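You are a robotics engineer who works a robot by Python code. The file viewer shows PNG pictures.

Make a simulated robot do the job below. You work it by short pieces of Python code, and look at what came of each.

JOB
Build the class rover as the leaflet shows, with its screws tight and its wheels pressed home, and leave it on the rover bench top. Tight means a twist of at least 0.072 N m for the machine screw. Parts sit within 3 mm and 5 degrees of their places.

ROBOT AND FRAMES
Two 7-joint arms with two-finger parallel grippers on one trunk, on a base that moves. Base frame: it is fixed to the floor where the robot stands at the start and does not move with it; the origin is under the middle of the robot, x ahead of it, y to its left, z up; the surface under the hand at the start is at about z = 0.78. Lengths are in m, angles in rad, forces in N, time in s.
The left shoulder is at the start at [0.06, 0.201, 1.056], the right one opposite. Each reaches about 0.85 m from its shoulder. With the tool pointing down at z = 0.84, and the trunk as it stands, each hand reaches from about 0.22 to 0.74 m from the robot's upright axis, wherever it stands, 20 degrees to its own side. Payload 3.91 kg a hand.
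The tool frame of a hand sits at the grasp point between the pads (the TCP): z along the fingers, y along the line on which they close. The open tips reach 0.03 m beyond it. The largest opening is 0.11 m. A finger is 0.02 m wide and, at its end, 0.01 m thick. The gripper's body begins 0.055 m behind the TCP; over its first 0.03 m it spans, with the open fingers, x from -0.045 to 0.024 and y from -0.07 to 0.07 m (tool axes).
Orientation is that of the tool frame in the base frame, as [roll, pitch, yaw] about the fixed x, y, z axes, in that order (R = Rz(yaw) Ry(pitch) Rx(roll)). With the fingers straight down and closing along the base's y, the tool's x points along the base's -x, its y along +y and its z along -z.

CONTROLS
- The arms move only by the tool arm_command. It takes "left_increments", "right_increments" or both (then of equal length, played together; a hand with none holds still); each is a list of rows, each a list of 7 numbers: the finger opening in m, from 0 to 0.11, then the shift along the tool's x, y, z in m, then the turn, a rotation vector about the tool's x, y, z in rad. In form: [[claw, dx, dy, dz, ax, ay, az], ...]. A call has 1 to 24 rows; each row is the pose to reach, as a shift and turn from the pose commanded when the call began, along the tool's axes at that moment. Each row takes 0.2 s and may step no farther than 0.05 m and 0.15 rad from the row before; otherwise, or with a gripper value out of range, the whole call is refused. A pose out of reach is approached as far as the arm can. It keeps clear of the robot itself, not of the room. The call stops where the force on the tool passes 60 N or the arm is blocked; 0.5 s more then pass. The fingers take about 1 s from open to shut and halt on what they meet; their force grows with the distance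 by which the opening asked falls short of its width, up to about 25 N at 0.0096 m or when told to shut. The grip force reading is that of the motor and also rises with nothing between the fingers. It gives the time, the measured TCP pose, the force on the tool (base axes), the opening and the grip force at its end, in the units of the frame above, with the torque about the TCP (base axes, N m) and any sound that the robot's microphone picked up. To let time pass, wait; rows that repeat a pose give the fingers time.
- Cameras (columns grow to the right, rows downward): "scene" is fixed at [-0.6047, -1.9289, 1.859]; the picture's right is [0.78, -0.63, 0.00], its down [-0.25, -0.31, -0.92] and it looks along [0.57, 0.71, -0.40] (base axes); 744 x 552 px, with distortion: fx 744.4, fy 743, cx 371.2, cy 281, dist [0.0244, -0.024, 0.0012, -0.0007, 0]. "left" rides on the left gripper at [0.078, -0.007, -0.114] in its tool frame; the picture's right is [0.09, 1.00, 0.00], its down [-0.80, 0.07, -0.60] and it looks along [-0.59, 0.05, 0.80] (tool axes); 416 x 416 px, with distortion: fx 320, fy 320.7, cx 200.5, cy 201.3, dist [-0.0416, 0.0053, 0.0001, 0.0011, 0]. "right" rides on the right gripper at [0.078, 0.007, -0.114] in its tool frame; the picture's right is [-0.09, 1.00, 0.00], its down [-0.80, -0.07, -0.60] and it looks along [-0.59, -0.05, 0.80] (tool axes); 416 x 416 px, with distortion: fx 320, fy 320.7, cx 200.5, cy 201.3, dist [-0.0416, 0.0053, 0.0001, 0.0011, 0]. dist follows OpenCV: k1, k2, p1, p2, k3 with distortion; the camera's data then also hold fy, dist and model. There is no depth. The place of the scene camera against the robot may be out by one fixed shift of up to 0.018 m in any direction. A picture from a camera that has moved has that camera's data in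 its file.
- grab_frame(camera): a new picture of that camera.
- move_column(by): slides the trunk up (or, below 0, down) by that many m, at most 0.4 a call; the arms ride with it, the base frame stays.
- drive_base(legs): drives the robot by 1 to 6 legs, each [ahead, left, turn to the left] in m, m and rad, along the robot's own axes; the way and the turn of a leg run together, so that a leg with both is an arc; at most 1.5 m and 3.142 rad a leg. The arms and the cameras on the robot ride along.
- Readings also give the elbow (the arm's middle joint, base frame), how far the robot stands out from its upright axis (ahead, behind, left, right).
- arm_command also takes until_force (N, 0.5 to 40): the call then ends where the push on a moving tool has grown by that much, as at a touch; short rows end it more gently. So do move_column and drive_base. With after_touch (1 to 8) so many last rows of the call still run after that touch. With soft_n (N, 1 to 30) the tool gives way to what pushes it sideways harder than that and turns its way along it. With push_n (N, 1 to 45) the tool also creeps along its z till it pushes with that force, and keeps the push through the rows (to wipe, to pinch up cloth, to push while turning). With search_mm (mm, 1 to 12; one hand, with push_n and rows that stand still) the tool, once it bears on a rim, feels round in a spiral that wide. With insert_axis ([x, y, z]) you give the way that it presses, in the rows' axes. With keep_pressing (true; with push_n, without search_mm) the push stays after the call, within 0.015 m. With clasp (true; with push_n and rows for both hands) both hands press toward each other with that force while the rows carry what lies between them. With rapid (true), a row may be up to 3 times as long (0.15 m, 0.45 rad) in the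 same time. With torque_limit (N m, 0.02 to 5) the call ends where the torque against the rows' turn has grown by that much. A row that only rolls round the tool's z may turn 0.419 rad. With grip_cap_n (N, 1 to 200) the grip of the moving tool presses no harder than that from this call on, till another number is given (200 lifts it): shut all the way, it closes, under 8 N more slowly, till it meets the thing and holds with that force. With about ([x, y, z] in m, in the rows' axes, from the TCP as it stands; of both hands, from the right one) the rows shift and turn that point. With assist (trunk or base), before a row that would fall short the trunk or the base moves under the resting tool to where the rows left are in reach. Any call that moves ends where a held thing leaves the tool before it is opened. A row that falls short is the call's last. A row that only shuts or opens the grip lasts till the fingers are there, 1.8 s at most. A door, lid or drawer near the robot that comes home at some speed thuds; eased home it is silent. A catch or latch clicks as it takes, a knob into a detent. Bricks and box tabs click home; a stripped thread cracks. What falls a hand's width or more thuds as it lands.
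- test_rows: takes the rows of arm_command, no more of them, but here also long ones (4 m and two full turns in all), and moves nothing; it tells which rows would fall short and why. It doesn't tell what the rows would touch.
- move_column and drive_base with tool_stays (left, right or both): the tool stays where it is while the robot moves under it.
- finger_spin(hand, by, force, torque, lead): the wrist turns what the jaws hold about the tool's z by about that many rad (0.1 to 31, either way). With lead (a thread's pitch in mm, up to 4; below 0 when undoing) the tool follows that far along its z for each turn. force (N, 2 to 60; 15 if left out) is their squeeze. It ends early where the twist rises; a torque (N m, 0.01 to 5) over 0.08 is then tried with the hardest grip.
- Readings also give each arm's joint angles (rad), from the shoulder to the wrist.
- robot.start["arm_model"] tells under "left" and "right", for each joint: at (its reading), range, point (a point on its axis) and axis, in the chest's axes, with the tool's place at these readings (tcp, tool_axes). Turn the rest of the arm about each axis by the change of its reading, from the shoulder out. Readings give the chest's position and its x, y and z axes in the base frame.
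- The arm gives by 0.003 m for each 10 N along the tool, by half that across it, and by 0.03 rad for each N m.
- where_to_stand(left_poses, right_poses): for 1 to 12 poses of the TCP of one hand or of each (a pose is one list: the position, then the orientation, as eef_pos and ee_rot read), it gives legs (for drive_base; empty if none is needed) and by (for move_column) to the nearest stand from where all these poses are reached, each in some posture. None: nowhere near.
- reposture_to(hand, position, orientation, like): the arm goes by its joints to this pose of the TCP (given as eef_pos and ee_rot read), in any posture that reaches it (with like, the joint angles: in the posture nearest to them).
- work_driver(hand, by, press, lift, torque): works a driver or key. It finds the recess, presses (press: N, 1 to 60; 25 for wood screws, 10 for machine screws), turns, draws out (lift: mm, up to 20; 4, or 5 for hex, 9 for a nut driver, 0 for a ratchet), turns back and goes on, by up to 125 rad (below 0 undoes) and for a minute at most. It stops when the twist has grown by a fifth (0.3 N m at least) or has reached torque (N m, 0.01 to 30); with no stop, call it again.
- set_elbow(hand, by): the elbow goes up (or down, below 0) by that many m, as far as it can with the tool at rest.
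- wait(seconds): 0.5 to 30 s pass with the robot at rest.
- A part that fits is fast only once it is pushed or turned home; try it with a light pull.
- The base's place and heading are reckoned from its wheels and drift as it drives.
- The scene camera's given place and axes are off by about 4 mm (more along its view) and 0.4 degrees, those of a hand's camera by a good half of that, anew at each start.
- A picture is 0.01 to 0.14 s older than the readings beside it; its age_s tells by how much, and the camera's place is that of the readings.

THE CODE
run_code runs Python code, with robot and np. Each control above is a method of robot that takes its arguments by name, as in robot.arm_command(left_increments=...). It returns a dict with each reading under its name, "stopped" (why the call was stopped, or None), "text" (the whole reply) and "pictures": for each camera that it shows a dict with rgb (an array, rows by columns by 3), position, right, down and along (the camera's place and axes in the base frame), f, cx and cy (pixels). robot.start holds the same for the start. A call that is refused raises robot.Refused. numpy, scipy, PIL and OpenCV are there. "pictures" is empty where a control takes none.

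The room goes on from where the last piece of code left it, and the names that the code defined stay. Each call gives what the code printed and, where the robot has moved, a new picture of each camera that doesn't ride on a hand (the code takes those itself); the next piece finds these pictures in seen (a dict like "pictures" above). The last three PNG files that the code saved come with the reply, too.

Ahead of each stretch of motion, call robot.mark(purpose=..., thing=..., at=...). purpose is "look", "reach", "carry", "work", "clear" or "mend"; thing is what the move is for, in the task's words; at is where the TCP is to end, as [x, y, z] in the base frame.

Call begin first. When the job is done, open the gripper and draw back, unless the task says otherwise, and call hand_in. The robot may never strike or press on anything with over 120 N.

Request:
begin()

```text
The code runs in /workdir/runs/start0.
t: 0.0
left_eef_pos: [0.3743, 0.0335, 1.0746]
left_ee_rot: [3.141, -0.001, 3.141]
left_contact_force: [0.1, 0.6, -0.3]
left_moment: [0.0, 0.01, 0.03]
left_grip_width: 0.1096
left_finger_force: 0.0
left_joint angles: [-0.592, 0.377, 0.061, 1.735, -0.314, 1.264, 0.782]
left_elbow: [0.1655, 0.2438, 1.3757]
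right_eef_pos: [0.394, -0.3312, 1.0548]
right_ee_rot: [3.14, -0.003, 3.142]
right_contact_force: [0.6, -0.2, 0.1]
right_moment: [0.01, 0.0, 0.0]
right_grip_width: 0.1099
right_finger_force: 0.1
right_joint angles: [0.567, 0.129, 0.459, 1.777, -0.429, 1.237, 0.026]
right_elbow: [0.0969, -0.3369, 1.3648]
trunk travel left (down, up): [-0.5, 0.09]
robot x, y, heading: [0.0005, 0.0009, 0.004]
stands out: [0.438, 0.287, 0.312, 0.402]
chest position: [0.0014, -0.0006, 1.0559]
chest axes: [[1.0, 0.0, -0.0014], [0.0, 1.0, 0.0007], [0.0014, -0.0007, 1.0]]
at 0 s; pictures: scene
```

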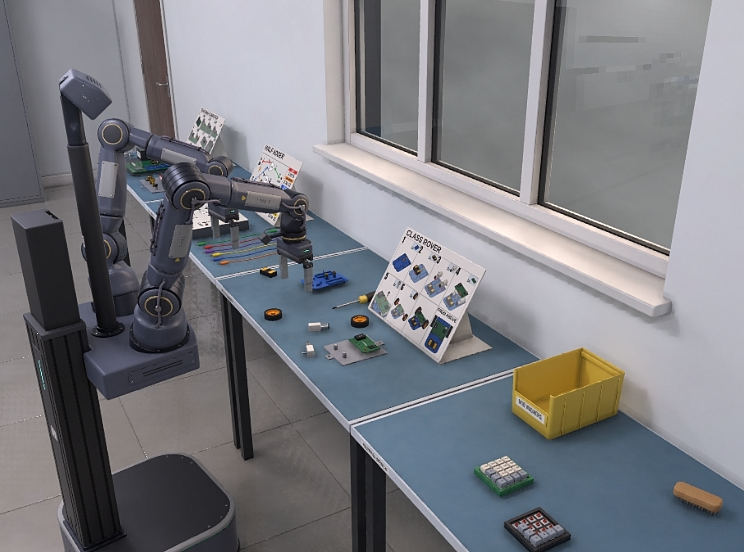

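```python
from PIL import Image
import cv2, json
print(robot.start.keys())
for k,v in robot.start.items():
    if k not in ('pictures','text'): print(k, v)
P={}
for c in ['scene','left','right']:
    r=robot.grab_frame(camera=c)
    p=r['pictures'][c]; P[c]=p
    print(c,{k:v for k,v in p.items() if k!='rgb'})
im=Image.fromarray(P['scene']['rgb']).crop((230,210,530,400)).resize((1500,950),Image.LANCZOS); im.save('s.png')
Image.fromarray(P['left']['rgb']).resize((832,832),Image.LANCZOS).save('l.png')
Image.fromarray(P['right']['rgb']).resize((832,832),Image.LANCZOS).save('r.png')
```

```text
dict_keys(['stopped', 'text', 't', 'left_eef_pos', 'left_ee_rot', 'left_contact_force', 'left_moment', 'left_grip_width', 'left_finger_force', 'left_joint angles', 'left_elbow', 'right_eef_pos', 'right_ee_rot', 'right_contact_force', 'right_moment', 'right_grip_width', 'right_finger_force', 'right_joint angles', 'right_elbow', 'trunk travel left (down, up)', 'robot x, y, heading', 'stands out', 'chest position', 'chest axes', 'pictures', 'arm_model'])
stopped None
t 0.0
left_eef_pos [0.3743, 0.0335, 1.0746]
left_ee_rot [3.141, -0.001, 3.141]
left_contact_force [0.1, 0.6, -0.3]
left_moment [0.0, 0.01, 0.03]
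left_grip_width 0.1096
left_finger_force 0.0
left_joint angles [-0.592, 0.377, 0.061, 1.735, -0.314, 1.264, 0.782]
left_elbow [0.1655, 0.2438, 1.3757]
right_eef_pos [0.394, -0.3312, 1.0548]
right_ee_rot [3.14, -0.003, 3.142]
right_contact_force [0.6, -0.2, 0.1]
right_moment [0.01, 0.0, 0.0]
right_grip_width 0.1099
right_finger_force 0.1
right_joint angles [0.567, 0.129, 0.459, 1.777, -0.429, 1.237, 0.026]
right_elbow [0.0969, -0.3369, 1.3648]
trunk travel left (down, up) [-0.5, 0.09]
robot x, y, heading [0.0005, 0.0009, 0.004]
stands out [0.438, 0.287, 0.312, 0.402]
chest position [0.0014, -0.0006, 1.0559]
chest axes [[1.0, 0.0, -0.0014], [0.0, 1.0, 0.0007], [0.0014, -0.0007, 1.0]]
arm_model {'left': {'at': [-0.59167, 0.37647, 0.06196, 1.73486, -0.31433, 1.26397, 0.78243], 'range': [[-2.25147, 2.25147], [-1.46608, 2.05949], [-2.56563, 2.56563], [0.03491, 2.6529], [-2.86234, 2.86234], [-2.00713, 2.00713], [-3.00197, 3.00197]], 'point': [[0.0587, 0.1468, -0.151], [0.0585, 0.2021, 0.0002], [0.0893, 0.215, 0.0959], [0.1612, 0.245, 0.3193], [0.2288, 0.1779, 0.2893], [0.3723, 0.0352, 0.2256], [0.3725, 0.0352, 0.1556]], 'axis': [[-0.0013, 0.3435, 0.9392], [0.5581, 0.7795, -0.2844], [-0.3039, -0.1269, -0.9442], [0.6048, 0.7401, -0.2941], [-0.6766, 0.6723, 0.3003], [0.7051, 0.7092, 0.0008], [-0.0018, 0.0007, 1.0]], 'slides': [False, False, False, False, False, False, False], 'tcp': [0.3727, 0.0351, 0.0206], 'tool_axes': [[-1.0, 0.0, -0.0018], [0.0, 1.0, -0.0007], [0.0018, -0.0007, -1.0]]}, 'right': {'at': [0.56758, 0.12968, 0.45867, 1.77622, -0.42953, 1.23744, 0.02705], 'range': [[-2.25147, 2.25147], [-1.46608, 2.05949], [-2.56563, 2.56563], [0.03491, 2.6529], [-2.86234, 2.86234], [-2.00713, 2.00713], [-3.00197, 3.00197]], 'point': [[0.0587, -0.1456, -0.1508], [0.0585, -0.2007, 0.0004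], [0.0695, -0.2417, 0.0925], [0.0949, -0.3375, 0.3074], [0.1893, -0.335, 0.2749], [0.3899, -0.3296, 0.2058], [0.39, -0.3297, 0.1358]], 'axis': [[0.0013, 0.3423, -0.9396], [0.5372, 0.7923, 0.2894], [0.1078, -0.4047, 0.9081], [0.1112, 0.9126, 0.3935], [0.9452, 0.0252, -0.3255], [-0.0267, 0.9996, -0.0003], [0.0017, -0.0002, -1.0]], 'slides': [False, False, False, False, False, False, False], 'tcp': [0.3902, -0.3297, 0.0008], 'tool_axes': [[-1.0, 0.0003, -0.0017], [0.0003, 1.0, -0.0002], [0.0017, -0.0002, -1.0]]}}
scene {'position': array([-0.6047, -1.9289,  1.859 ]), 'right': array([ 0.7782, -0.6281,  0.    ]), 'down': array([-0.2533, -0.3138, -0.9151]), 'along': array([ 0.5747,  0.7121, -0.4033]), 'f': 744.4, 'cx': 371.2, 'cy': 281.0, 'fy': 743.0, 'dist': array([ 0.0244, -0.024 ,  0.0012, -0.0007,  0.    ]), 'model': 'radial', 'age_s': 0.126}
left {'position': array([0.298 , 0.027 , 1.1901]), 'right': array([-0.0882,  0.9961,  0.0013]), 'down': array([0.8016, 0.0702, 0.5938]), 'along': array([ 0.5913,  0.0534, -0.8046]), 'f': 320.0, 'cx': 200.5, 'cy': 201.3, 'fy': 320.7, 'dist': array([-0.0416,  0.0053,  0.0001,  0.0011,  0.    ]), 'model': 'radial', 'age_s': 0.038}
right {'position': array([ 0.3163, -0.3237,  1.1687]), 'right': array([0.0879, 0.9961, 0.0014]), 'down': array([ 0.8016, -0.0716,  0.5935]), 'along': array([ 0.5913, -0.0511, -0.8048]), 'f': 320.0, 'cx': 200.5, 'cy': 201.3, 'fy': 320.7, 'dist': array([-0.0416,  0.0053,  0.0001,  0.0011,  0.    ]), 'model': 'radial', 'age_s': 0.039}
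at 0 s; pictures: s.png, l.png, r.png
```

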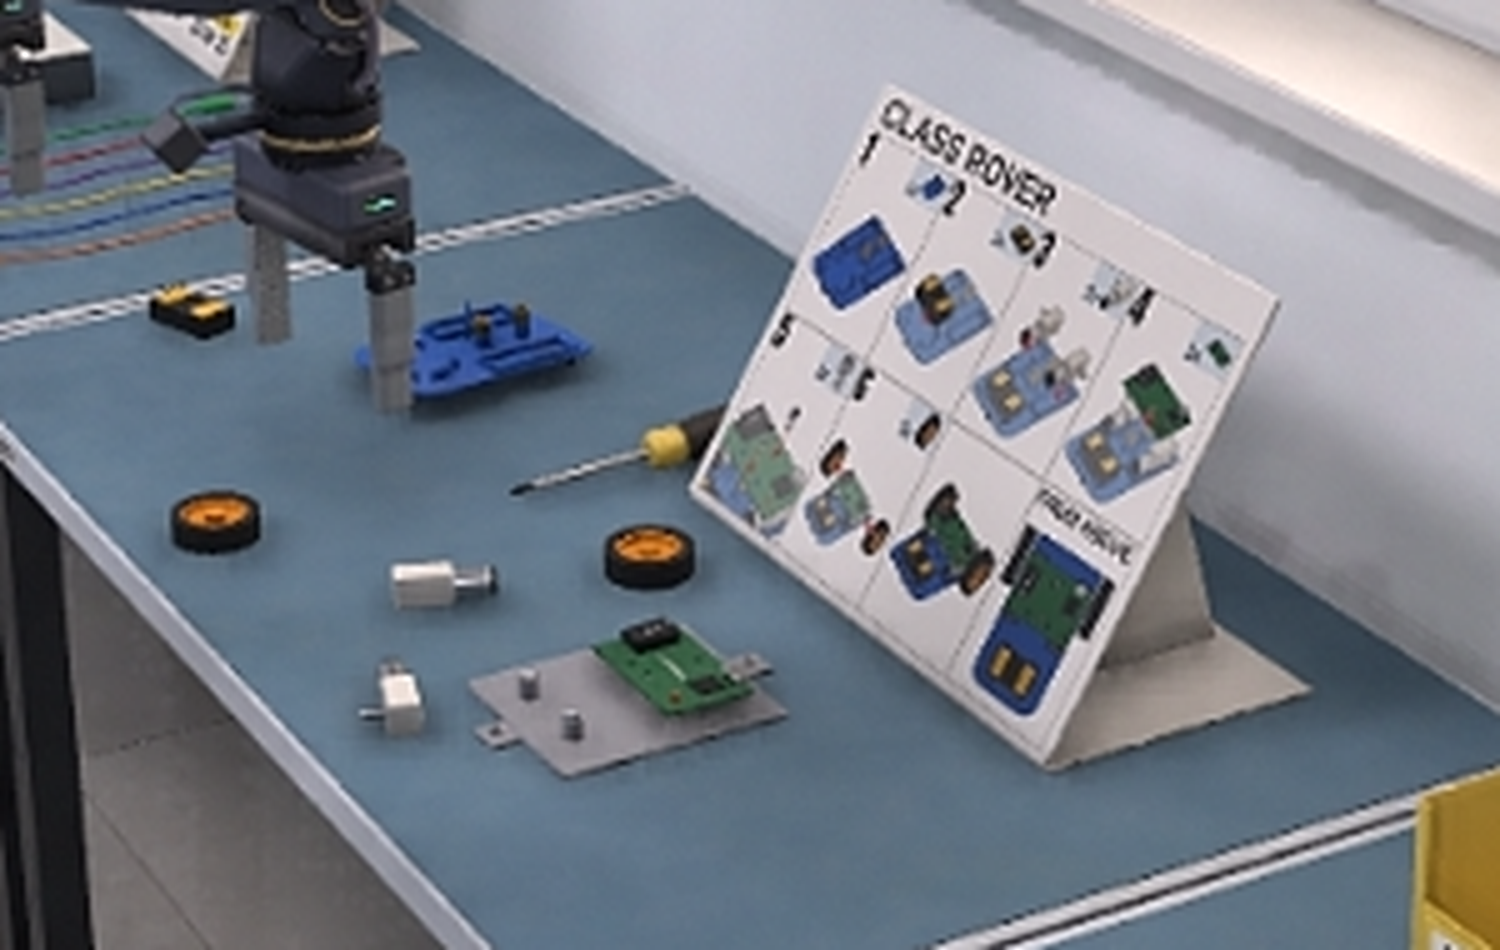

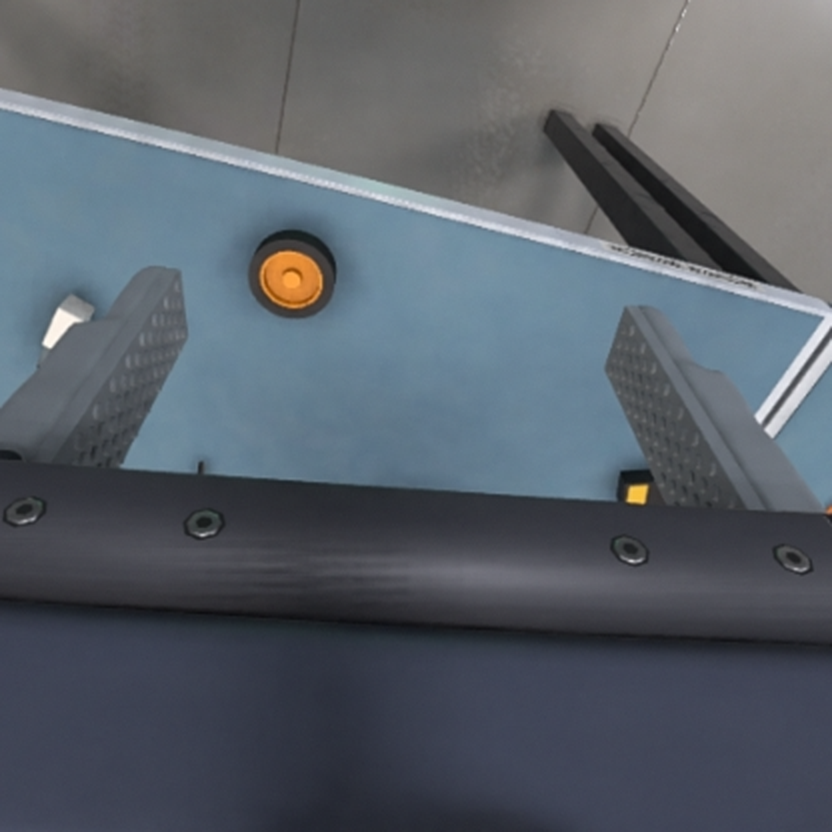

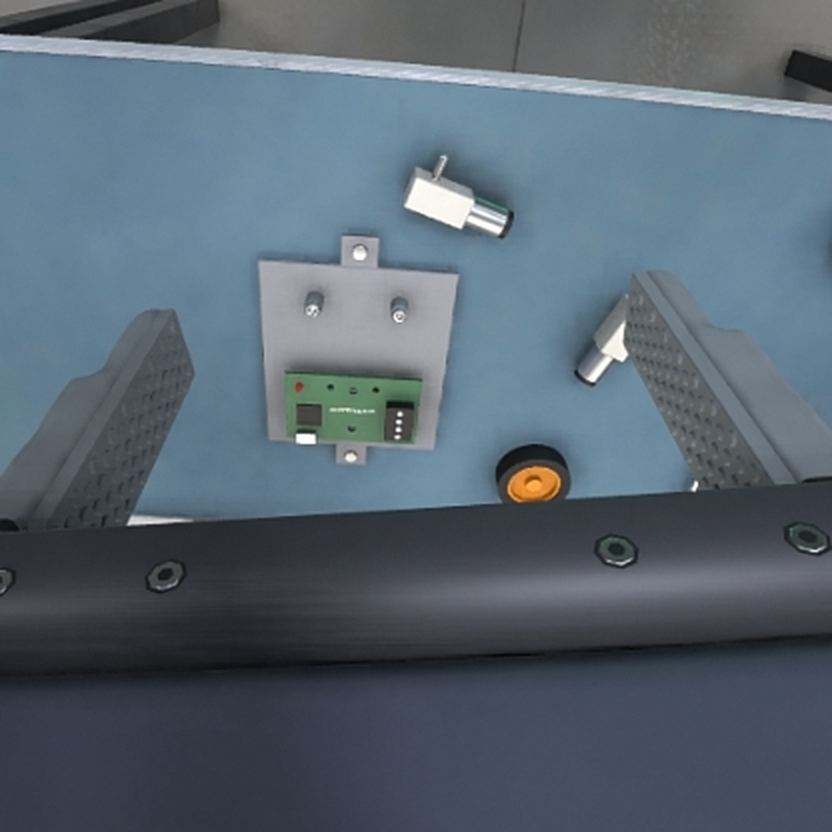

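```python
from scipy.spatial.transform import Rotation as Rot
np.set_printoptions(precision=4,suppress=True,linewidth=150)
def KD(p): return np.array([[p['f'],0,p['cx']],[0,p['fy'],p['cy']],[0,0,1.]]),np.array(p['dist'],float)
def CR(p): return np.array([p['right'],p['down'],p['along']]).T
def ray(p,uv):
    K,D=KD(p)
    n=cv2.undistortPoints(np.array(uv,float).reshape(-1,1,2),K,D).reshape(-1,2)
    d=np.c_[n,np.ones(len(n))]@CR(p).T
    return d/np.linalg.norm(d,axis=1,keepdims=True)
def bp(p,uv,z):
    d=ray(p,uv); o=np.array(p['position'])
    r=o+d*((np.asarray(z)-o[2])/d[:,2]).reshape(-1,1)
    return r[0] if np.ndim(uv)==1 else r
def proj(p,X):
    X=np.array(X,float); one=X.ndim==1
    Xc=(X.reshape(-1,3)-p['position'])@CR(p)
    K,D=KD(p)
    uv=cv2.projectPoints(Xc.reshape(-1,1,3),np.zeros(3),np.zeros(3),K,D)[0].reshape(-1,2)
    return uv[0] if one else uv
def tri(obs):
    A=np.zeros((3,3));b=np.zeros(3);L=[]
    for p,uv in obs:
        d=ray(p,uv)[0];M=np.eye(3)-np.outer(d,d);A+=M;b+=M@p['position'];L.append((M,p['position']))
    X=np.linalg.solve(A,b)
    return X,np.array([np.linalg.norm(M@(X-o)) for M,o in L])
def crop(p,box,s,name,rot=False,grid=0):
    rgb=p['rgb'] if isinstance(p,dict) else p
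    im=Image.fromarray(rgb).crop(box).resize((int((box[2]-box[0])*s),int((box[3]-box[1])*s)),Image.BICUBIC)
    if grid:
        from PIL import ImageDraw
        d=ImageDraw.Draw(im)
        for u in range((box[0]//grid+1)*grid,box[2],grid):
            x=(u-box[0]+.5)*s; d.line([(x,0),(x,8)],fill=(255,255,0)); d.text((x+2,8),str(u),fill=(255,255,0))
        for v in range((box[1]//grid+1)*grid,box[3],grid):
            y=(v-box[1]+.5)*s; d.line([(0,y),(8,y)],fill=(255,255,0)); d.text((10,y-5),str(v),fill=(255,255,0))
    if rot: im=im.rotate(180)
    im.save(name)
def rectify(p,O,ex,ey,w,h,res):
    # image of plane: O top-left, ex along columns, ey along rows
    W=int(w/res);H=int(h/res)
    g=np.stack(np.meshgrid(np.arange(W),np.arange(H)),-1).reshape(-1,2)*res
    X=np.array(O)+g[:,:1]*np.array(ex)+g[:,1:]*np.array(ey)
    Xc=(X-p['position'])@CR(p)
    n=Xc[:,:2]/Xc[:,2:]; k1,k2,p1,p2,k3=p['dist']; r2=(n**2).sum(1); rad=1+k1*r2+k2*r2**2
    xd=n[:,0]*rad+2*p1*n[:,0]*n[:,1]+p2*(r2+2*n[:,0]**2); yd=n[:,1]*rad+p1*(r2+2*n[:,1]**2)+2*p2*n[:,0]*n[:,1]
    u=(xd*p['f']+p['cx']).reshape(H,W).astype(np.float32); v=(yd*p['fy']+p['cy']).reshape(H,W).astype(np.float32)
    return cv2.remap(p['rgb'],u,v,cv2.INTER_CUBIC)
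def topview(p,xc,yc,z,w,res,name=None,grid=0.01,h=None):
    # up = +x, left = +y
    from PIL import ImageDraw
    h=h or w
    img=rectify(p,[xc+h/2,yc+w/2,z],[0,-1,0],[-1,0,0],w,h,res)
    im=Image.fromarray(img); d=ImageDraw.Draw(im)
    if grid:
        for k in range(int(np.ceil((yc-w/2)/grid)),int((yc+w/2)/grid)+1):
            u=(yc+w/2-k*grid)/res; d.line([(u,0),(u,10)],fill=(255,255,0)); d.text((u+2,10),'%.0f'%(k*grid*1000),fill=(255,255,0))
        for k in range(int(np.ceil((xc-h/2)/grid)),int((xc+h/2)/grid)+1):
            v=(xc+h/2-k*grid)/res; d.line([(0,v),(10,v)],fill=(255,255,0)); d.text((12,v-5),'%.0f'%(k*grid*1000),fill=(255,255,0))
    if name: im.save(name)
    return im
S=P['scene']
def sc(x,y): return (230+x/5-.4,210+y/5-.4)
for n,xy,z in [('chassis',(475,355),.79),('batt',(192,308),.79),('wheel1',(216,510),.795),('wheel2',(650,545),.795),('mot1',(430,580),.79),('mot2',(402,700),.79),('pcb',(675,670),.79),('scr1',(528,678),.795),('scr2',(572,718),.795),('tip',(512,492),.783),('handle',(665,447),.79),('leafBL',(692,490),.78),('leafBR',(1047,768),.78),('edge1',(0,425),.78),('edge2',(490,948),.78),('backedge',(690,190),.78),('backedge2',(1495,715),.78)]:
    print(n,bp(S,sc(*xy),z))
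print(tri([(S,sc(216,510)),(P['left'],(145.5,139))]))
print(tri([(S,sc(650,545)),(P['right'],(266.5,242))]))
topview(S,0.55,-0.15,0.785,1.0,0.0008,'top.png',0.05,0.7)
crop(S,(360,220,495,370),8,'leaf.png')
```

```text
chassis [0.7916 0.0657 0.79  ]
batt [0.6802 0.266  0.79  ]
wheel1 [ 0.5089 -0.0415  0.795 ]
wheel2 [ 0.6963 -0.2581  0.795 ]
mot1 [ 0.5651 -0.202   0.79  ]
mot2 [ 0.4636 -0.3184  0.79  ]
pcb [ 0.6114 -0.3906  0.79  ]
scr1 [ 0.5319 -0.3508  0.795 ]
scr2 [ 0.5231 -0.4057  0.795 ]
tip [ 0.6882 -0.1203  0.783 ]
handle [ 0.8013 -0.1406  0.79  ]
leafBL [ 0.7867 -0.188   0.78  ]
leafBR [ 0.7162 -0.6023  0.78  ]
edge1 [0.4801 0.1924 0.78  ]
edge2 [ 0.3568 -0.5543  0.78  ]
backedge [1.1303 0.2438 0.78  ]
backedge2 [ 0.9649 -0.7227  0.78  ]
(array([ 0.5046, -0.0336,  0.7877]), array([0.009, 0.009]))
(array([ 0.7   , -0.2469,  0.7842]), array([0.0062, 0.0062]))
at 0 s; pictures: top.png, leaf.png
```

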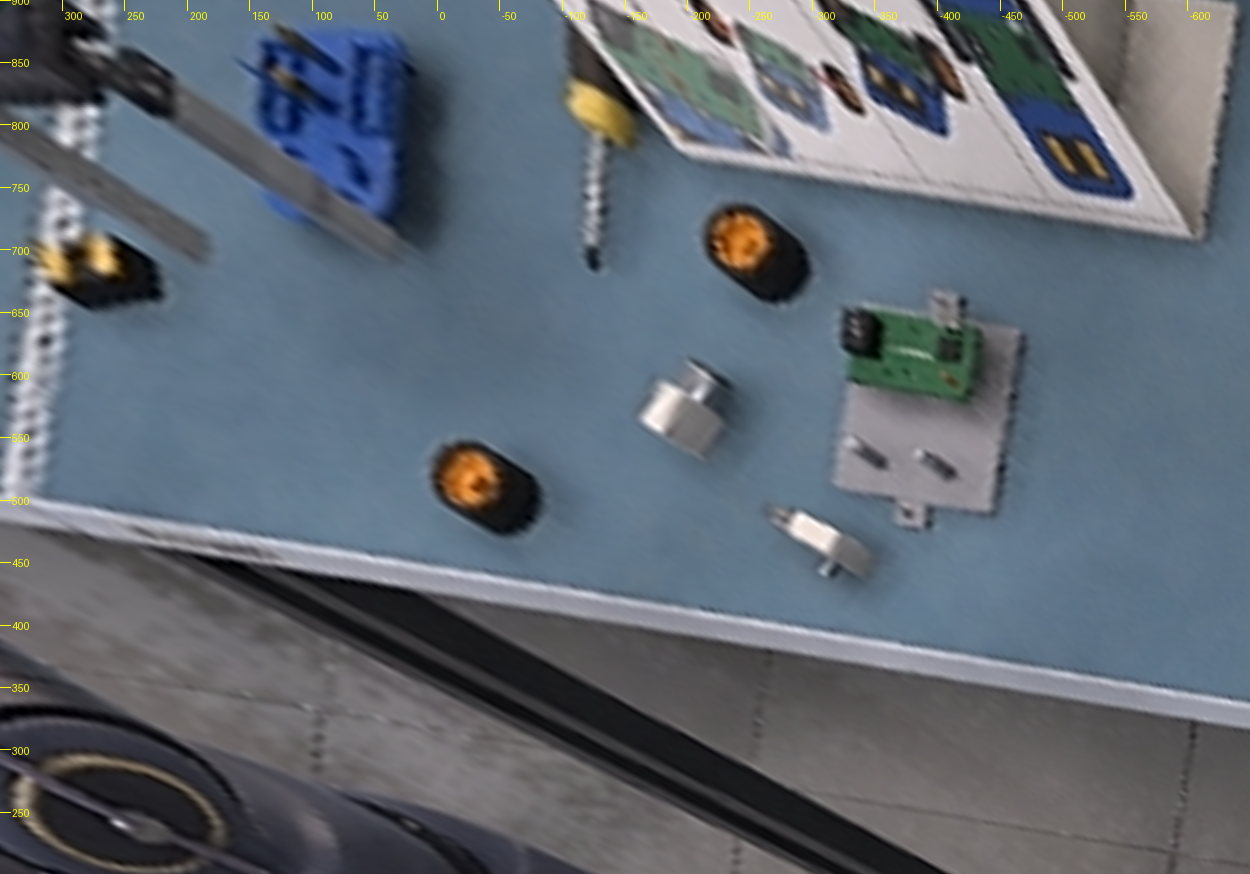

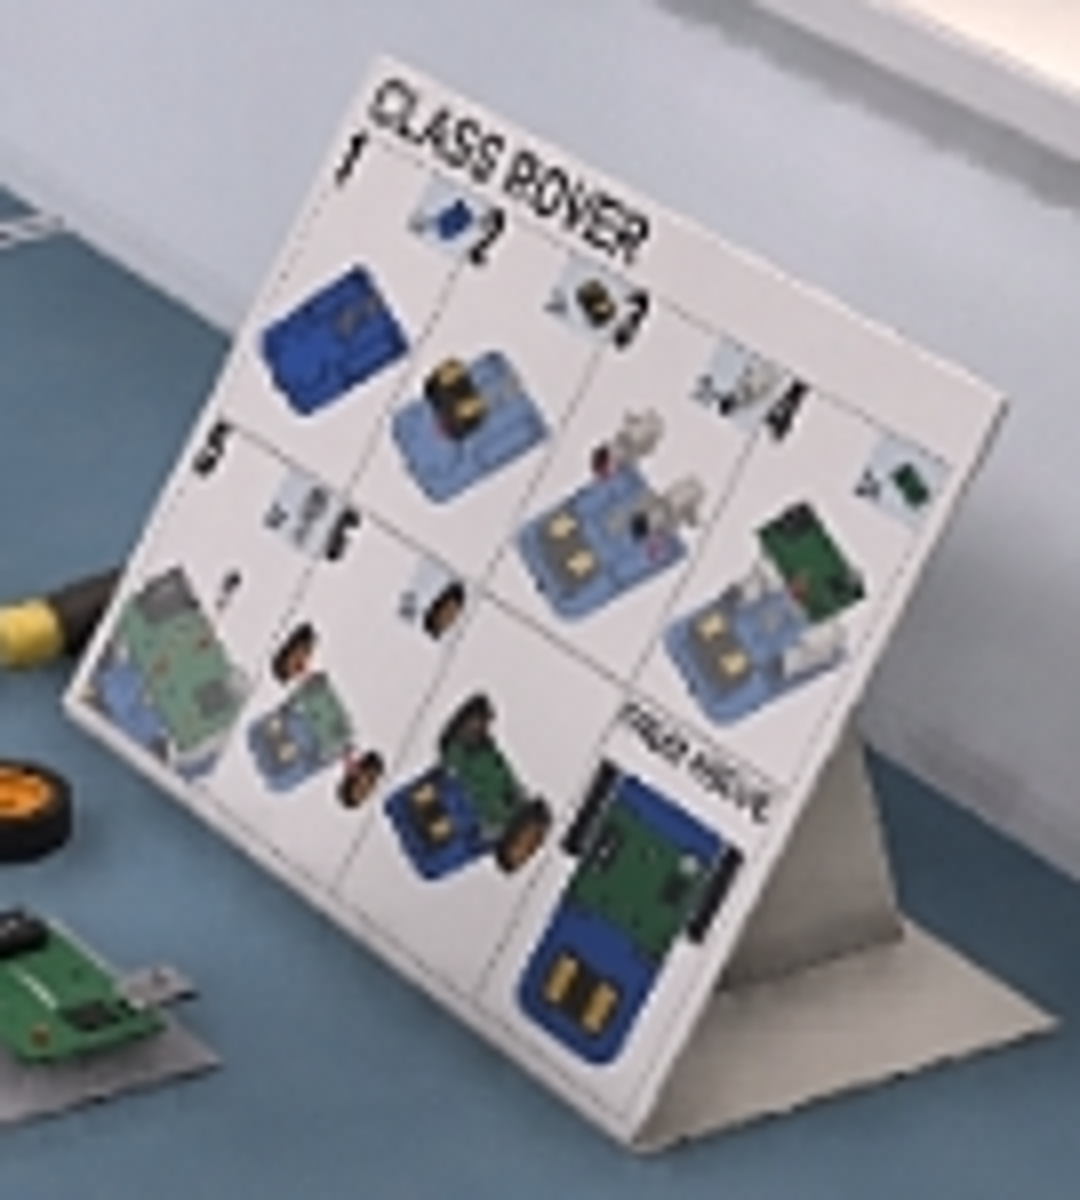

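```python
from scipy.optimize import least_squares
BL=bp(S,sc(692,490),.78);BR=bp(S,sc(1047,768),.78)
ex=(BR-BL)/np.linalg.norm(BR-BL); nb=np.array([-ex[1],ex[0],0])
def f(x):
    up=np.cos(x[0])*np.array([0,0,1])+np.sin(x[0])*nb
    return np.r_[proj(S,BL+up*x[1])-sc(887,85),proj(S,BR+up*x[1])-sc(1280,298)]
s=least_squares(f,[.4,.3]);print(s.x,s.fun,nb,np.linalg.norm(BR-BL))
lup=np.cos(s.x[0])*np.array([0,0,1])+np.sin(s.x[0])*nb; LH=s.x[1]
LC=(BL+BR)/2+lup*LH/2; LN=np.cross(ex,lup); print(LC,LN)
print('leg',bp(S,(246,459),0),bp(S,(238,447),0))
Image.fromarray(rectify(S,BL+lup*LH,ex,-lup,.42,LH,.0004)).save('leaf.png')
for z in (.2,.25,.3): print(z,bp(S,[(235,515),(190,457),(150,460),(58,515)],z))
for z in (.78,.82,.86): print(z,bp(S,[(197,345),(197,370),(105,398),(105,378)],z))
topview(P['right'],0.53,-0.33,0.79,0.36,0.0003,'r.png',0.02,0.3)

AM=robot.start['arm_model']
ST=dict(robot.start)
def RM(rpy): return Rot.from_euler('xyz',rpy).as_matrix()
def RPY(R): return Rot.from_matrix(R).as_euler('xyz')
def fk_chest(h,q,allp=False):
    m=AM[h]; R=np.eye(3); t=np.zeros(3); pts=[];axs=[]
    for i in range(7):
        a=np.array(m['axis'][i]);a=a/np.linalg.norm(a);p=np.array(m['point'][i])
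        pts.append(R@p+t);axs.append(R@a)
        Ri=Rot.from_rotvec(a*(q[i]-m['at'][i])).as_matrix()
        t=R@(p-Ri@p)+t; R=R@Ri
    pos=R@np.array(m['tcp'])+t; Rt=R@np.array(m['tool_axes']).T
    return (pos,Rt,np.array(pts),np.array(axs)) if allp else (pos,Rt)
print(fk_chest('left',ST['left_joint angles']))
```

```text
[0.51   0.3002] [ 0.009  -0.5136  0.009   0.4548] [ 0.9858 -0.1677  0.    ] 0.42024772401074884
[ 0.8237 -0.4074  0.911 ] [-0.8604  0.1463  0.4882]
leg [0.5424 0.2907 0.    ] [0.5571 0.3806 0.    ]
0.2 [[ 0.2449 -0.1789  0.2   ]
 [ 0.2693  0.1887  0.2   ]
 [ 0.1512  0.2628  0.2   ]
 [-0.195   0.1803  0.2   ]]
0.25 [[ 0.2193 -0.2317  0.25  ]
 [ 0.2429  0.1249  0.25  ]
 [ 0.1284  0.1968  0.25  ]
 [-0.2074  0.1167  0.25  ]]
0.3 [[ 0.1937 -0.2844  0.3   ]
 [ 0.2166  0.0611  0.3   ]
 [ 0.1056  0.1307  0.3   ]
 [-0.2197  0.0531  0.3   ]]
0.78 [[ 0.2265 -0.0664  0.78  ]
 [ 0.1589 -0.2002  0.78  ]
 [-0.0956 -0.1789  0.78  ]
 [-0.0578 -0.0794  0.78  ]]
0.82 [[ 0.1957 -0.1355  0.82  ]
 [ 0.1306 -0.2643  0.82  ]
 [-0.1145 -0.2438  0.82  ]
 [-0.0781 -0.1479  0.82  ]]
0.86 [[ 0.1649 -0.2045  0.86  ]
 [ 0.1023 -0.3284  0.86  ]
 [-0.1333 -0.3087  0.86  ]
 [-0.0984 -0.2165  0.86  ]]
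(array([0.3727, 0.0352, 0.0203]), array([[-1.    , -0.0001,  0.001 ],
       [-0.0001,  1.    , -0.0002],
       [-0.001 , -0.0002, -1.    ]]))
at 0 s; pictures: leaf.png, r.png
```

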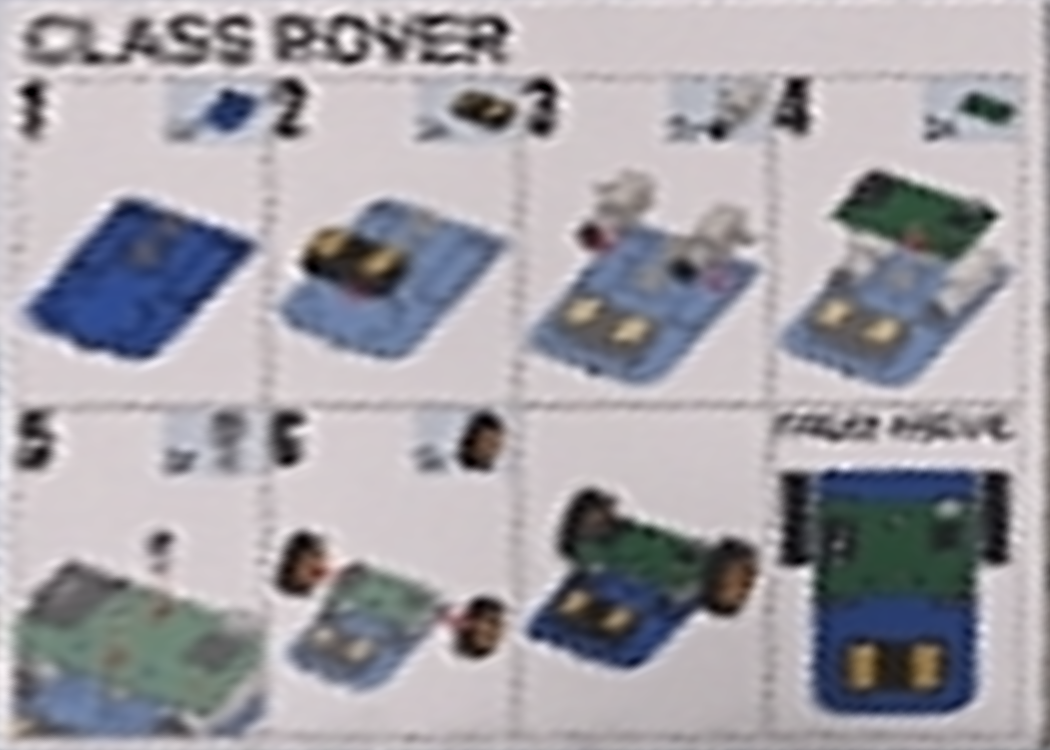

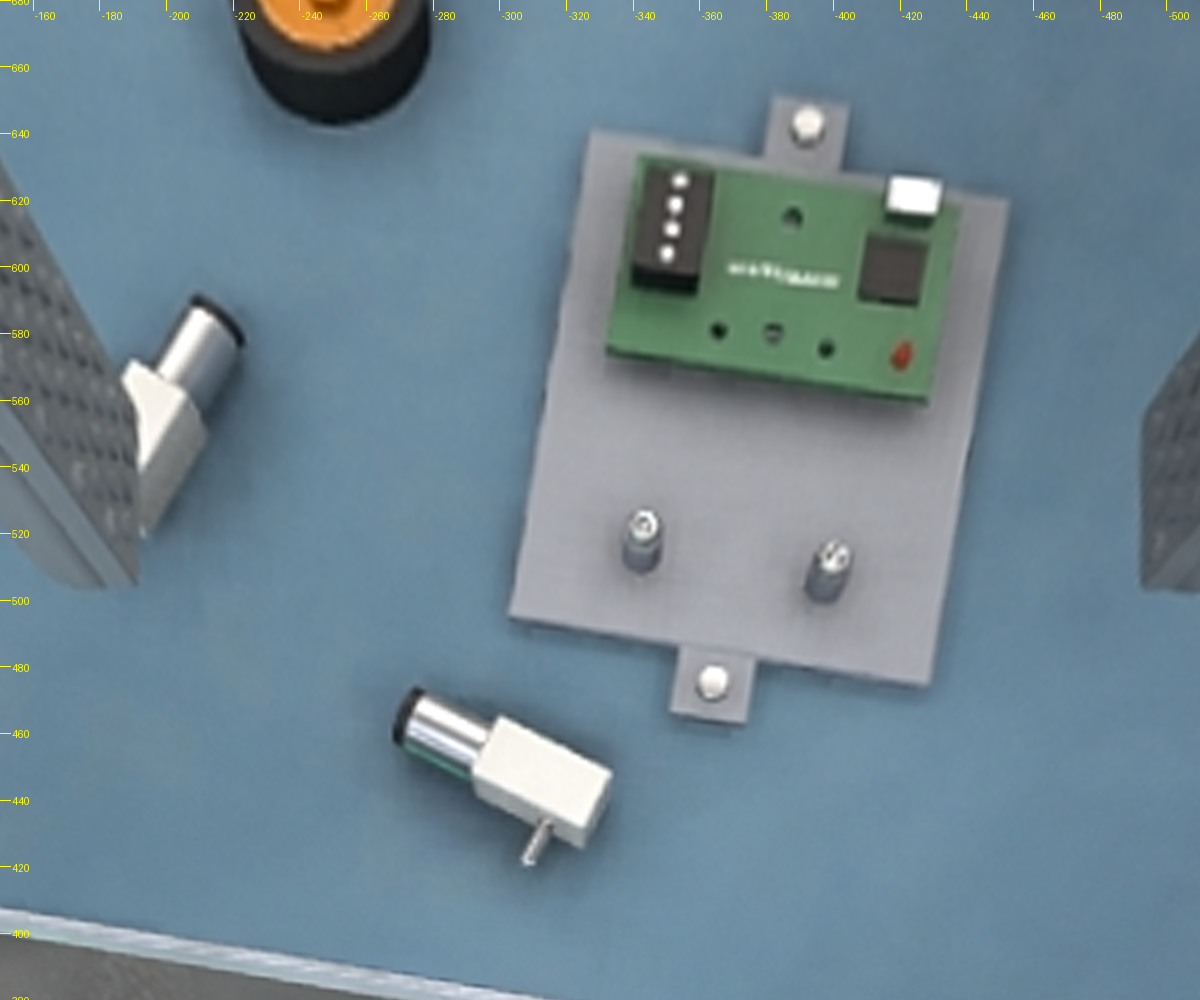

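```python
from scipy.spatial.transform import Slerp
def upd(r,show=True):
    for k,v in r.items():
        if k not in('pictures',): ST[k]=v
    if show:
        print('t',r.get('t'),'stopped:',r.get('stopped'))
        for h in('left','right'):
            print(' ',h,np.array(ST[h+'_eef_pos']),np.array(ST[h+'_ee_rot']),'F',ST[h+'_contact_force'],'M',ST[h+'_moment'],'w',ST[h+'_grip_width'],'gf',ST[h+'_finger_force'])
        known=('t:','left_','right_','trunk travel','robot x','stands out','chest ')
        for l in r['text'].split('\n'):
            if l.strip() and not l.startswith(known): print('  >',l)
    return r
def pose(h): return np.array(ST[h+'_eef_pos'],float),RM(ST[h+'_ee_rot'])
GR={'left':0.11,'right':0.11}
R0=np.diag([-1.,1,-1])
def Rz(a): return Rot.from_rotvec([0,0,a]).as_matrix()
def Ry(a): return Rot.from_rotvec([0,a,0]).as_matrix()
def Rx(a): return Rot.from_rotvec([a,0,0]).as_matrix()
D2R=np.pi/180
def DN(yaw=0,pitch=0,roll=0): # degrees; pitch>0: fingers swing ahead (away from the camera side)
    return Rz(yaw*D2R)@Rx(roll*D2R)@Ry(-pitch*D2R)@R0
def dense(h,wps,blend=0.03):
    # wps: list of (pos,R,claw); None keeps the former
    p,R=pose(h); W=[(p,R,GR[h])]
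    for w in wps:
        w=list(w)+[None]*(3-len(w))
        W.append((W[-1][0] if w[0] is None else np.array(w[0],float),W[-1][1] if w[1] is None else w[1],W[-1][2] if w[2] is None else w[2]))
    L=[max(np.linalg.norm(b[0]-a[0]),Rot.from_matrix(a[1].T@b[1]).magnitude()/3,1e-4) for a,b in zip(W,W[1:])]
    s=np.r_[0,np.cumsum(L)]
    sl=Slerp(s,Rot.from_matrix([w[1] for w in W])); Pp=np.array([w[0] for w in W]); G=np.array([w[2] for w in W])
    def at(u):
        b=min(blend,u,s[-1]-u)
        us=np.clip(u+np.linspace(-b,b,9),0,s[-1])
        pp=np.array([np.interp(us,s,Pp[:,i]).mean() for i in range(3)])
        return pp,sl(us).mean().as_matrix(),float(np.interp(u,s,G))
    return at,s[-1]
def ease(n):
    v=np.array([min(1,(i+.7)/2.5,(n-i-.4)/3) for i in range(n)]); u=np.cumsum(v); return u/u[-1]
def torows(h,ps):
    p,R=pose(h)
    return [[float(np.clip(g,0,.11)),*map(float,R.T@(q-p)),*map(float,Rot.from_matrix(R.T@Q).as_rotvec())] for q,Q,g in ps]
def plan(left=None,right=None,step=0.04,n=None,blend=0.03,hold=0):
    d={h:dense(h,w,blend) for h,w in(('left',left),('right',right)) if w}
    Lm=max(v[1] for v in d.values())
    if n is None:
        n=1
        while np.diff(np.r_[0,ease(n)]).max()*Lm>step and n<24: n+=1
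    u=ease(n)
    out={h:[v[0](min(x*v[1],v[1])) for x in u] for h,v in d.items()}
    for h in out: out[h]+= [out[h][-1]]*hold
    return out
def run(pl,show=True,**kw):
    r=robot.arm_command(**{h+'_increments':torows(h,ps) for h,ps in pl.items()},**kw)
    for h,ps in pl.items(): GR[h]=ps[-1][2]
    upd(r,show); return r
def go(left=None,right=None,step=0.04,n=None,blend=0.03,hold=0,show=True,**kw):
    return run(plan(left,right,step,n,blend,hold),show,**kw)
def test(left=None,right=None,**kw):
    pl=plan(left,right,**kw)
    r=robot.test_rows(**{h+'_increments':torows(h,ps) for h,ps in pl.items()})
    print(len(list(pl.values())[0]),'rows:',r['text'])
PICS={}
def snap(c,name=None):
    r=robot.grab_frame(camera=c); p=r['pictures'][c]
    if c!='scene': p['tcp']=pose(c)
    if name: PICS[name]=p
    return p
def big(p,name,s=2.5,rot=False): crop(p,(0,0,416,270),s,name,rot,grid=0 if rot else 20)
PICS['L0']=P['left'];PICS['R0']=P['right'];PICS['S0']=S
robot.mark(purpose='reach',thing='rover parts on the bench',at=[0.544,0.033,1.075])
upd(robot.drive_base(legs=[[0.17,0,0]]))
print(ST['robot x, y, heading'],ST['chest position'])
p=snap('left','L1');big(p,'l.png');p=snap('right','R1');big(p,'r.png')
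test(left=[([0.73,0.07,0.93],DN(-5,8))],right=[([0.69,-0.385,1.015],DN(-9.6,38))])
```

```text
t 1.8 stopped: None
  left [0.5509 0.0322 1.075 ] [ 3.14  -0.003  3.134] F [-0.1, 0.4, 0.7] M [0.0, 0.04, 0.01] w 0.1096 gf 0.1
  right [ 0.5654 -0.3324  1.056 ] [ 3.141 -0.003  3.136] F [-0.7, -0.5, -0.4] M [-0.03, 0.0, -0.03] w 0.1099 gf 0.0
[0.1751, 0.0013, -0.01] [0.1748, 0.0006, 1.0558]
9 rows: every row is in reach
at 2 s; pictures: scene, l.png, r.png
```

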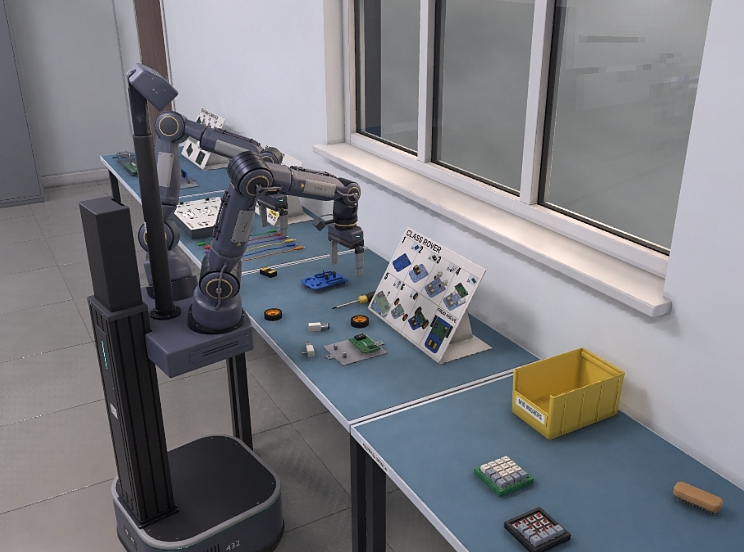

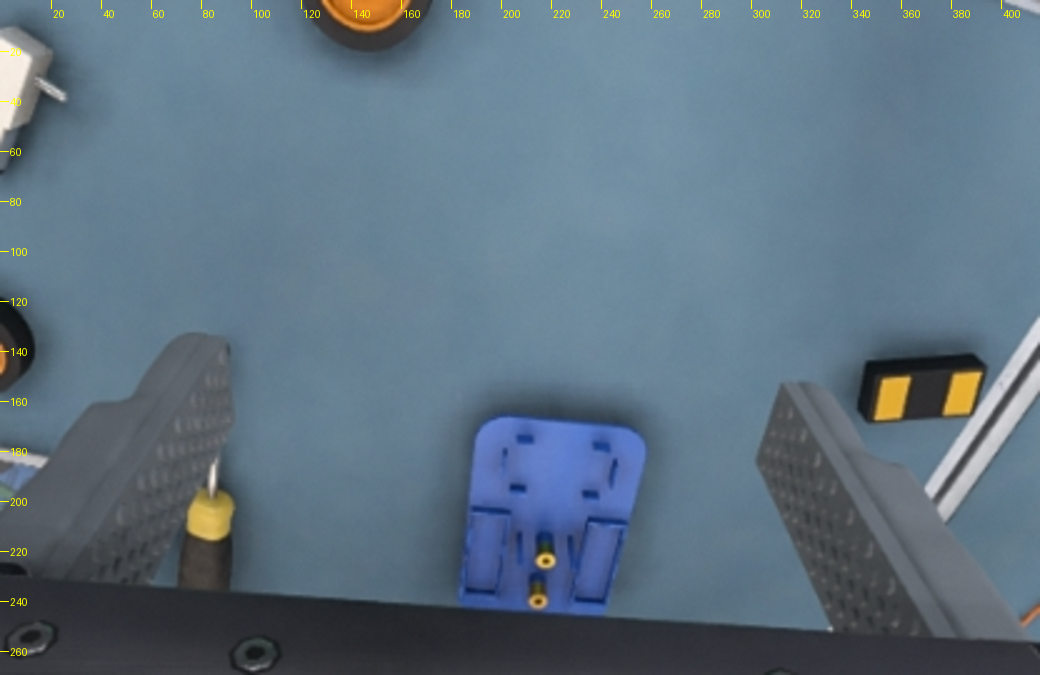

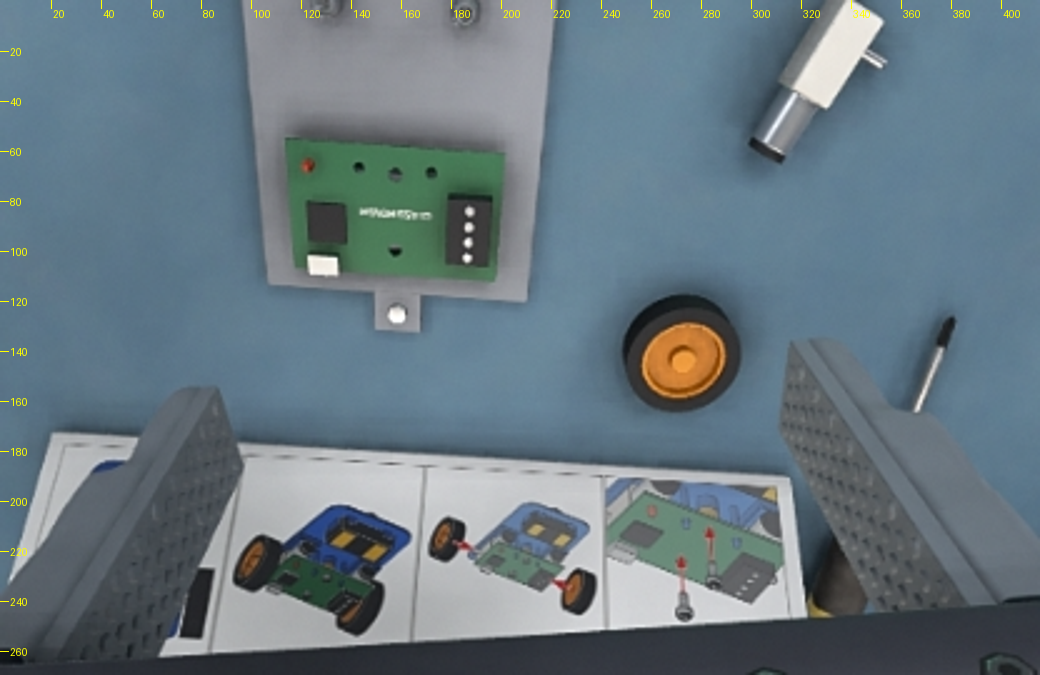

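```python
robot.mark(purpose='look',thing='leaflet and chassis',at=[0.69,-0.385,1.015])
go(left=[([0.74,0.07,0.92],DN(-5,5))],right=[([0.69,-0.385,1.015],DN(-9.6,38))])
p=snap('left','L2');big(p,'l.png',3);p=snap('right','R2');big(p,'r.png',3.5,True)
```

```text
t 4.8 stopped: None
  left [0.7381 0.0709 0.9216] [3.138 0.088 3.058] F [0.0, 0.5, 0.6] M [0.0, 0.02, 0.02] w 0.1096 gf 0.1
  right [ 0.6903 -0.3849  1.0147] [3.141 0.665 2.97 ] F [0.0, -0.8, -0.7] M [0.01, 0.0, -0.01] w 0.1099 gf 0.0
  > left joints allow a turn about the tool's z of: [3.84, -3.316]
  > right joints allow a turn about the tool's z of: [4.363, -3.665]
at 5 s; pictures: scene, l.png, r.png
```

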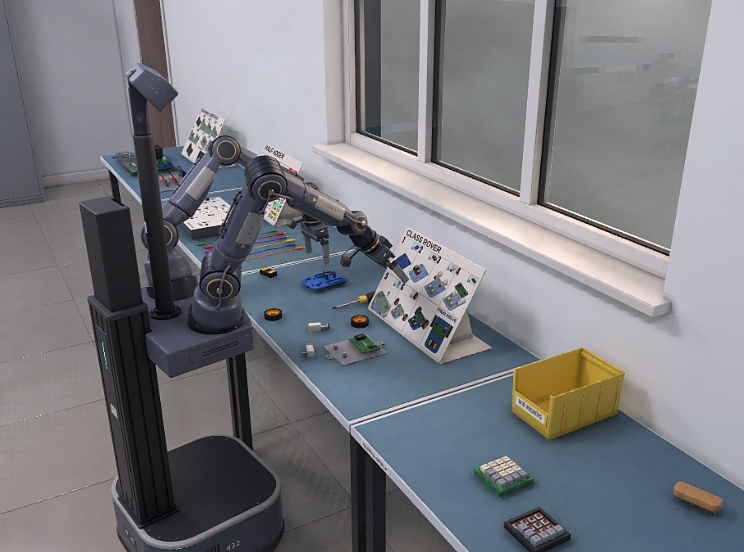

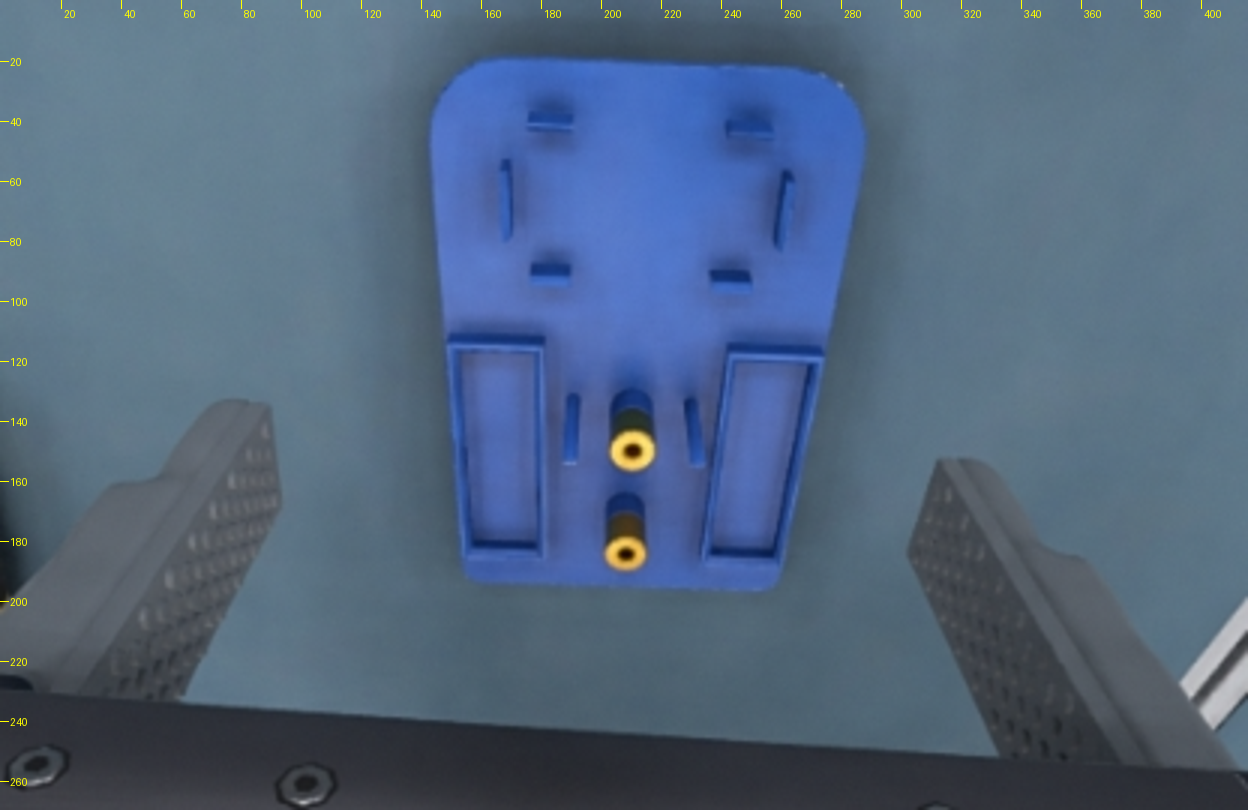

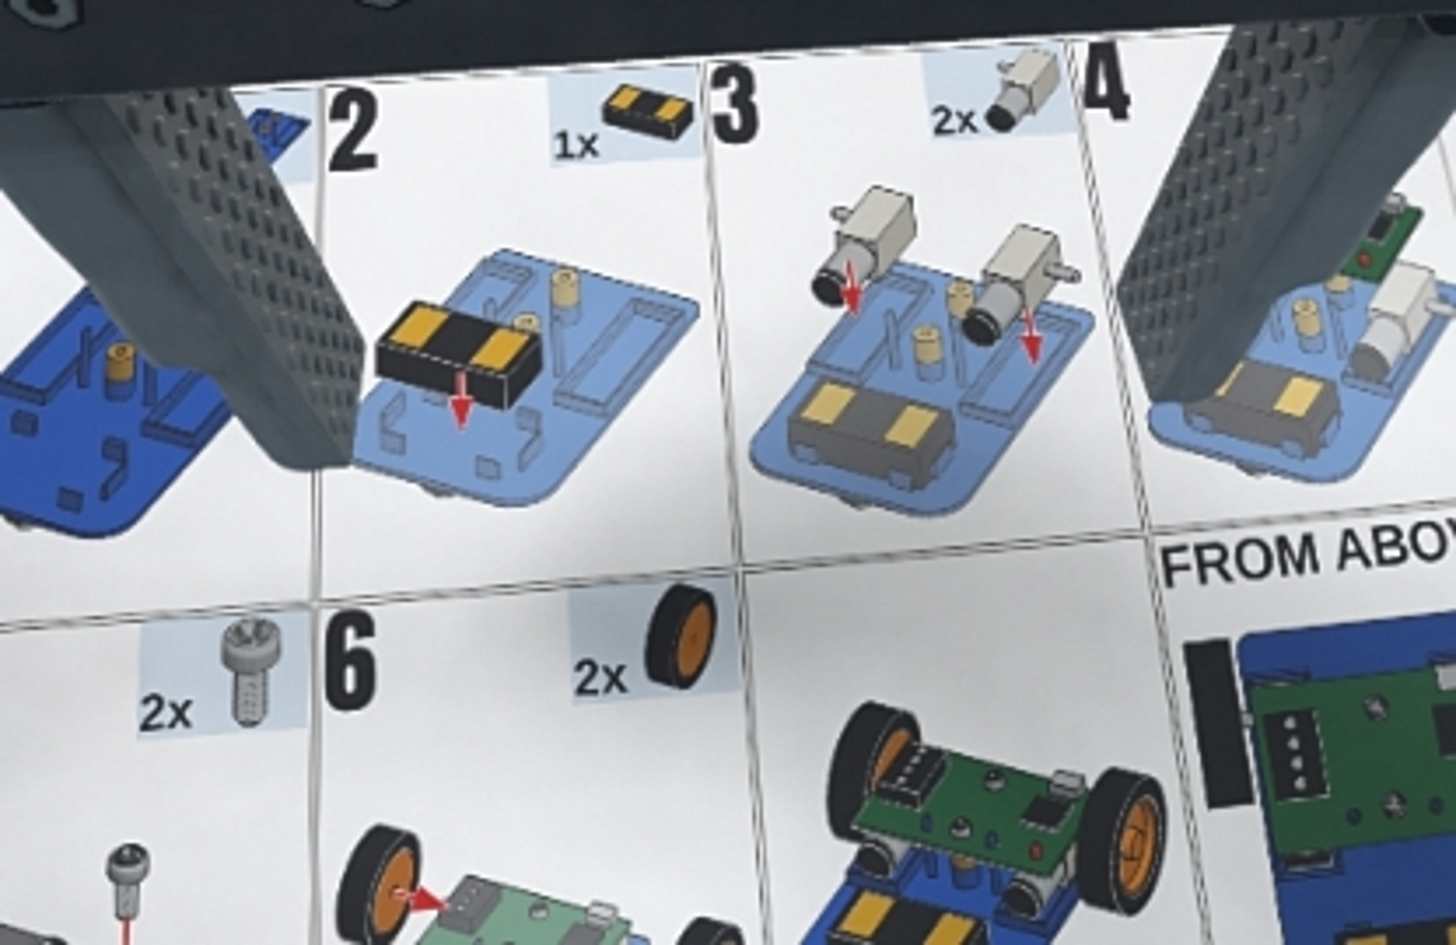

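```python
p=PICS['R2']
crop(p,(0,0,230,110),6.5,'a.png',True)
crop(p,(60,110,320,260),6,'b.png',True)
crop(PICS['L2'],(135,10,295,205),6,'c.png',grid=10)
```

```text
at 5 s; pictures: a.png, b.png, c.png
```

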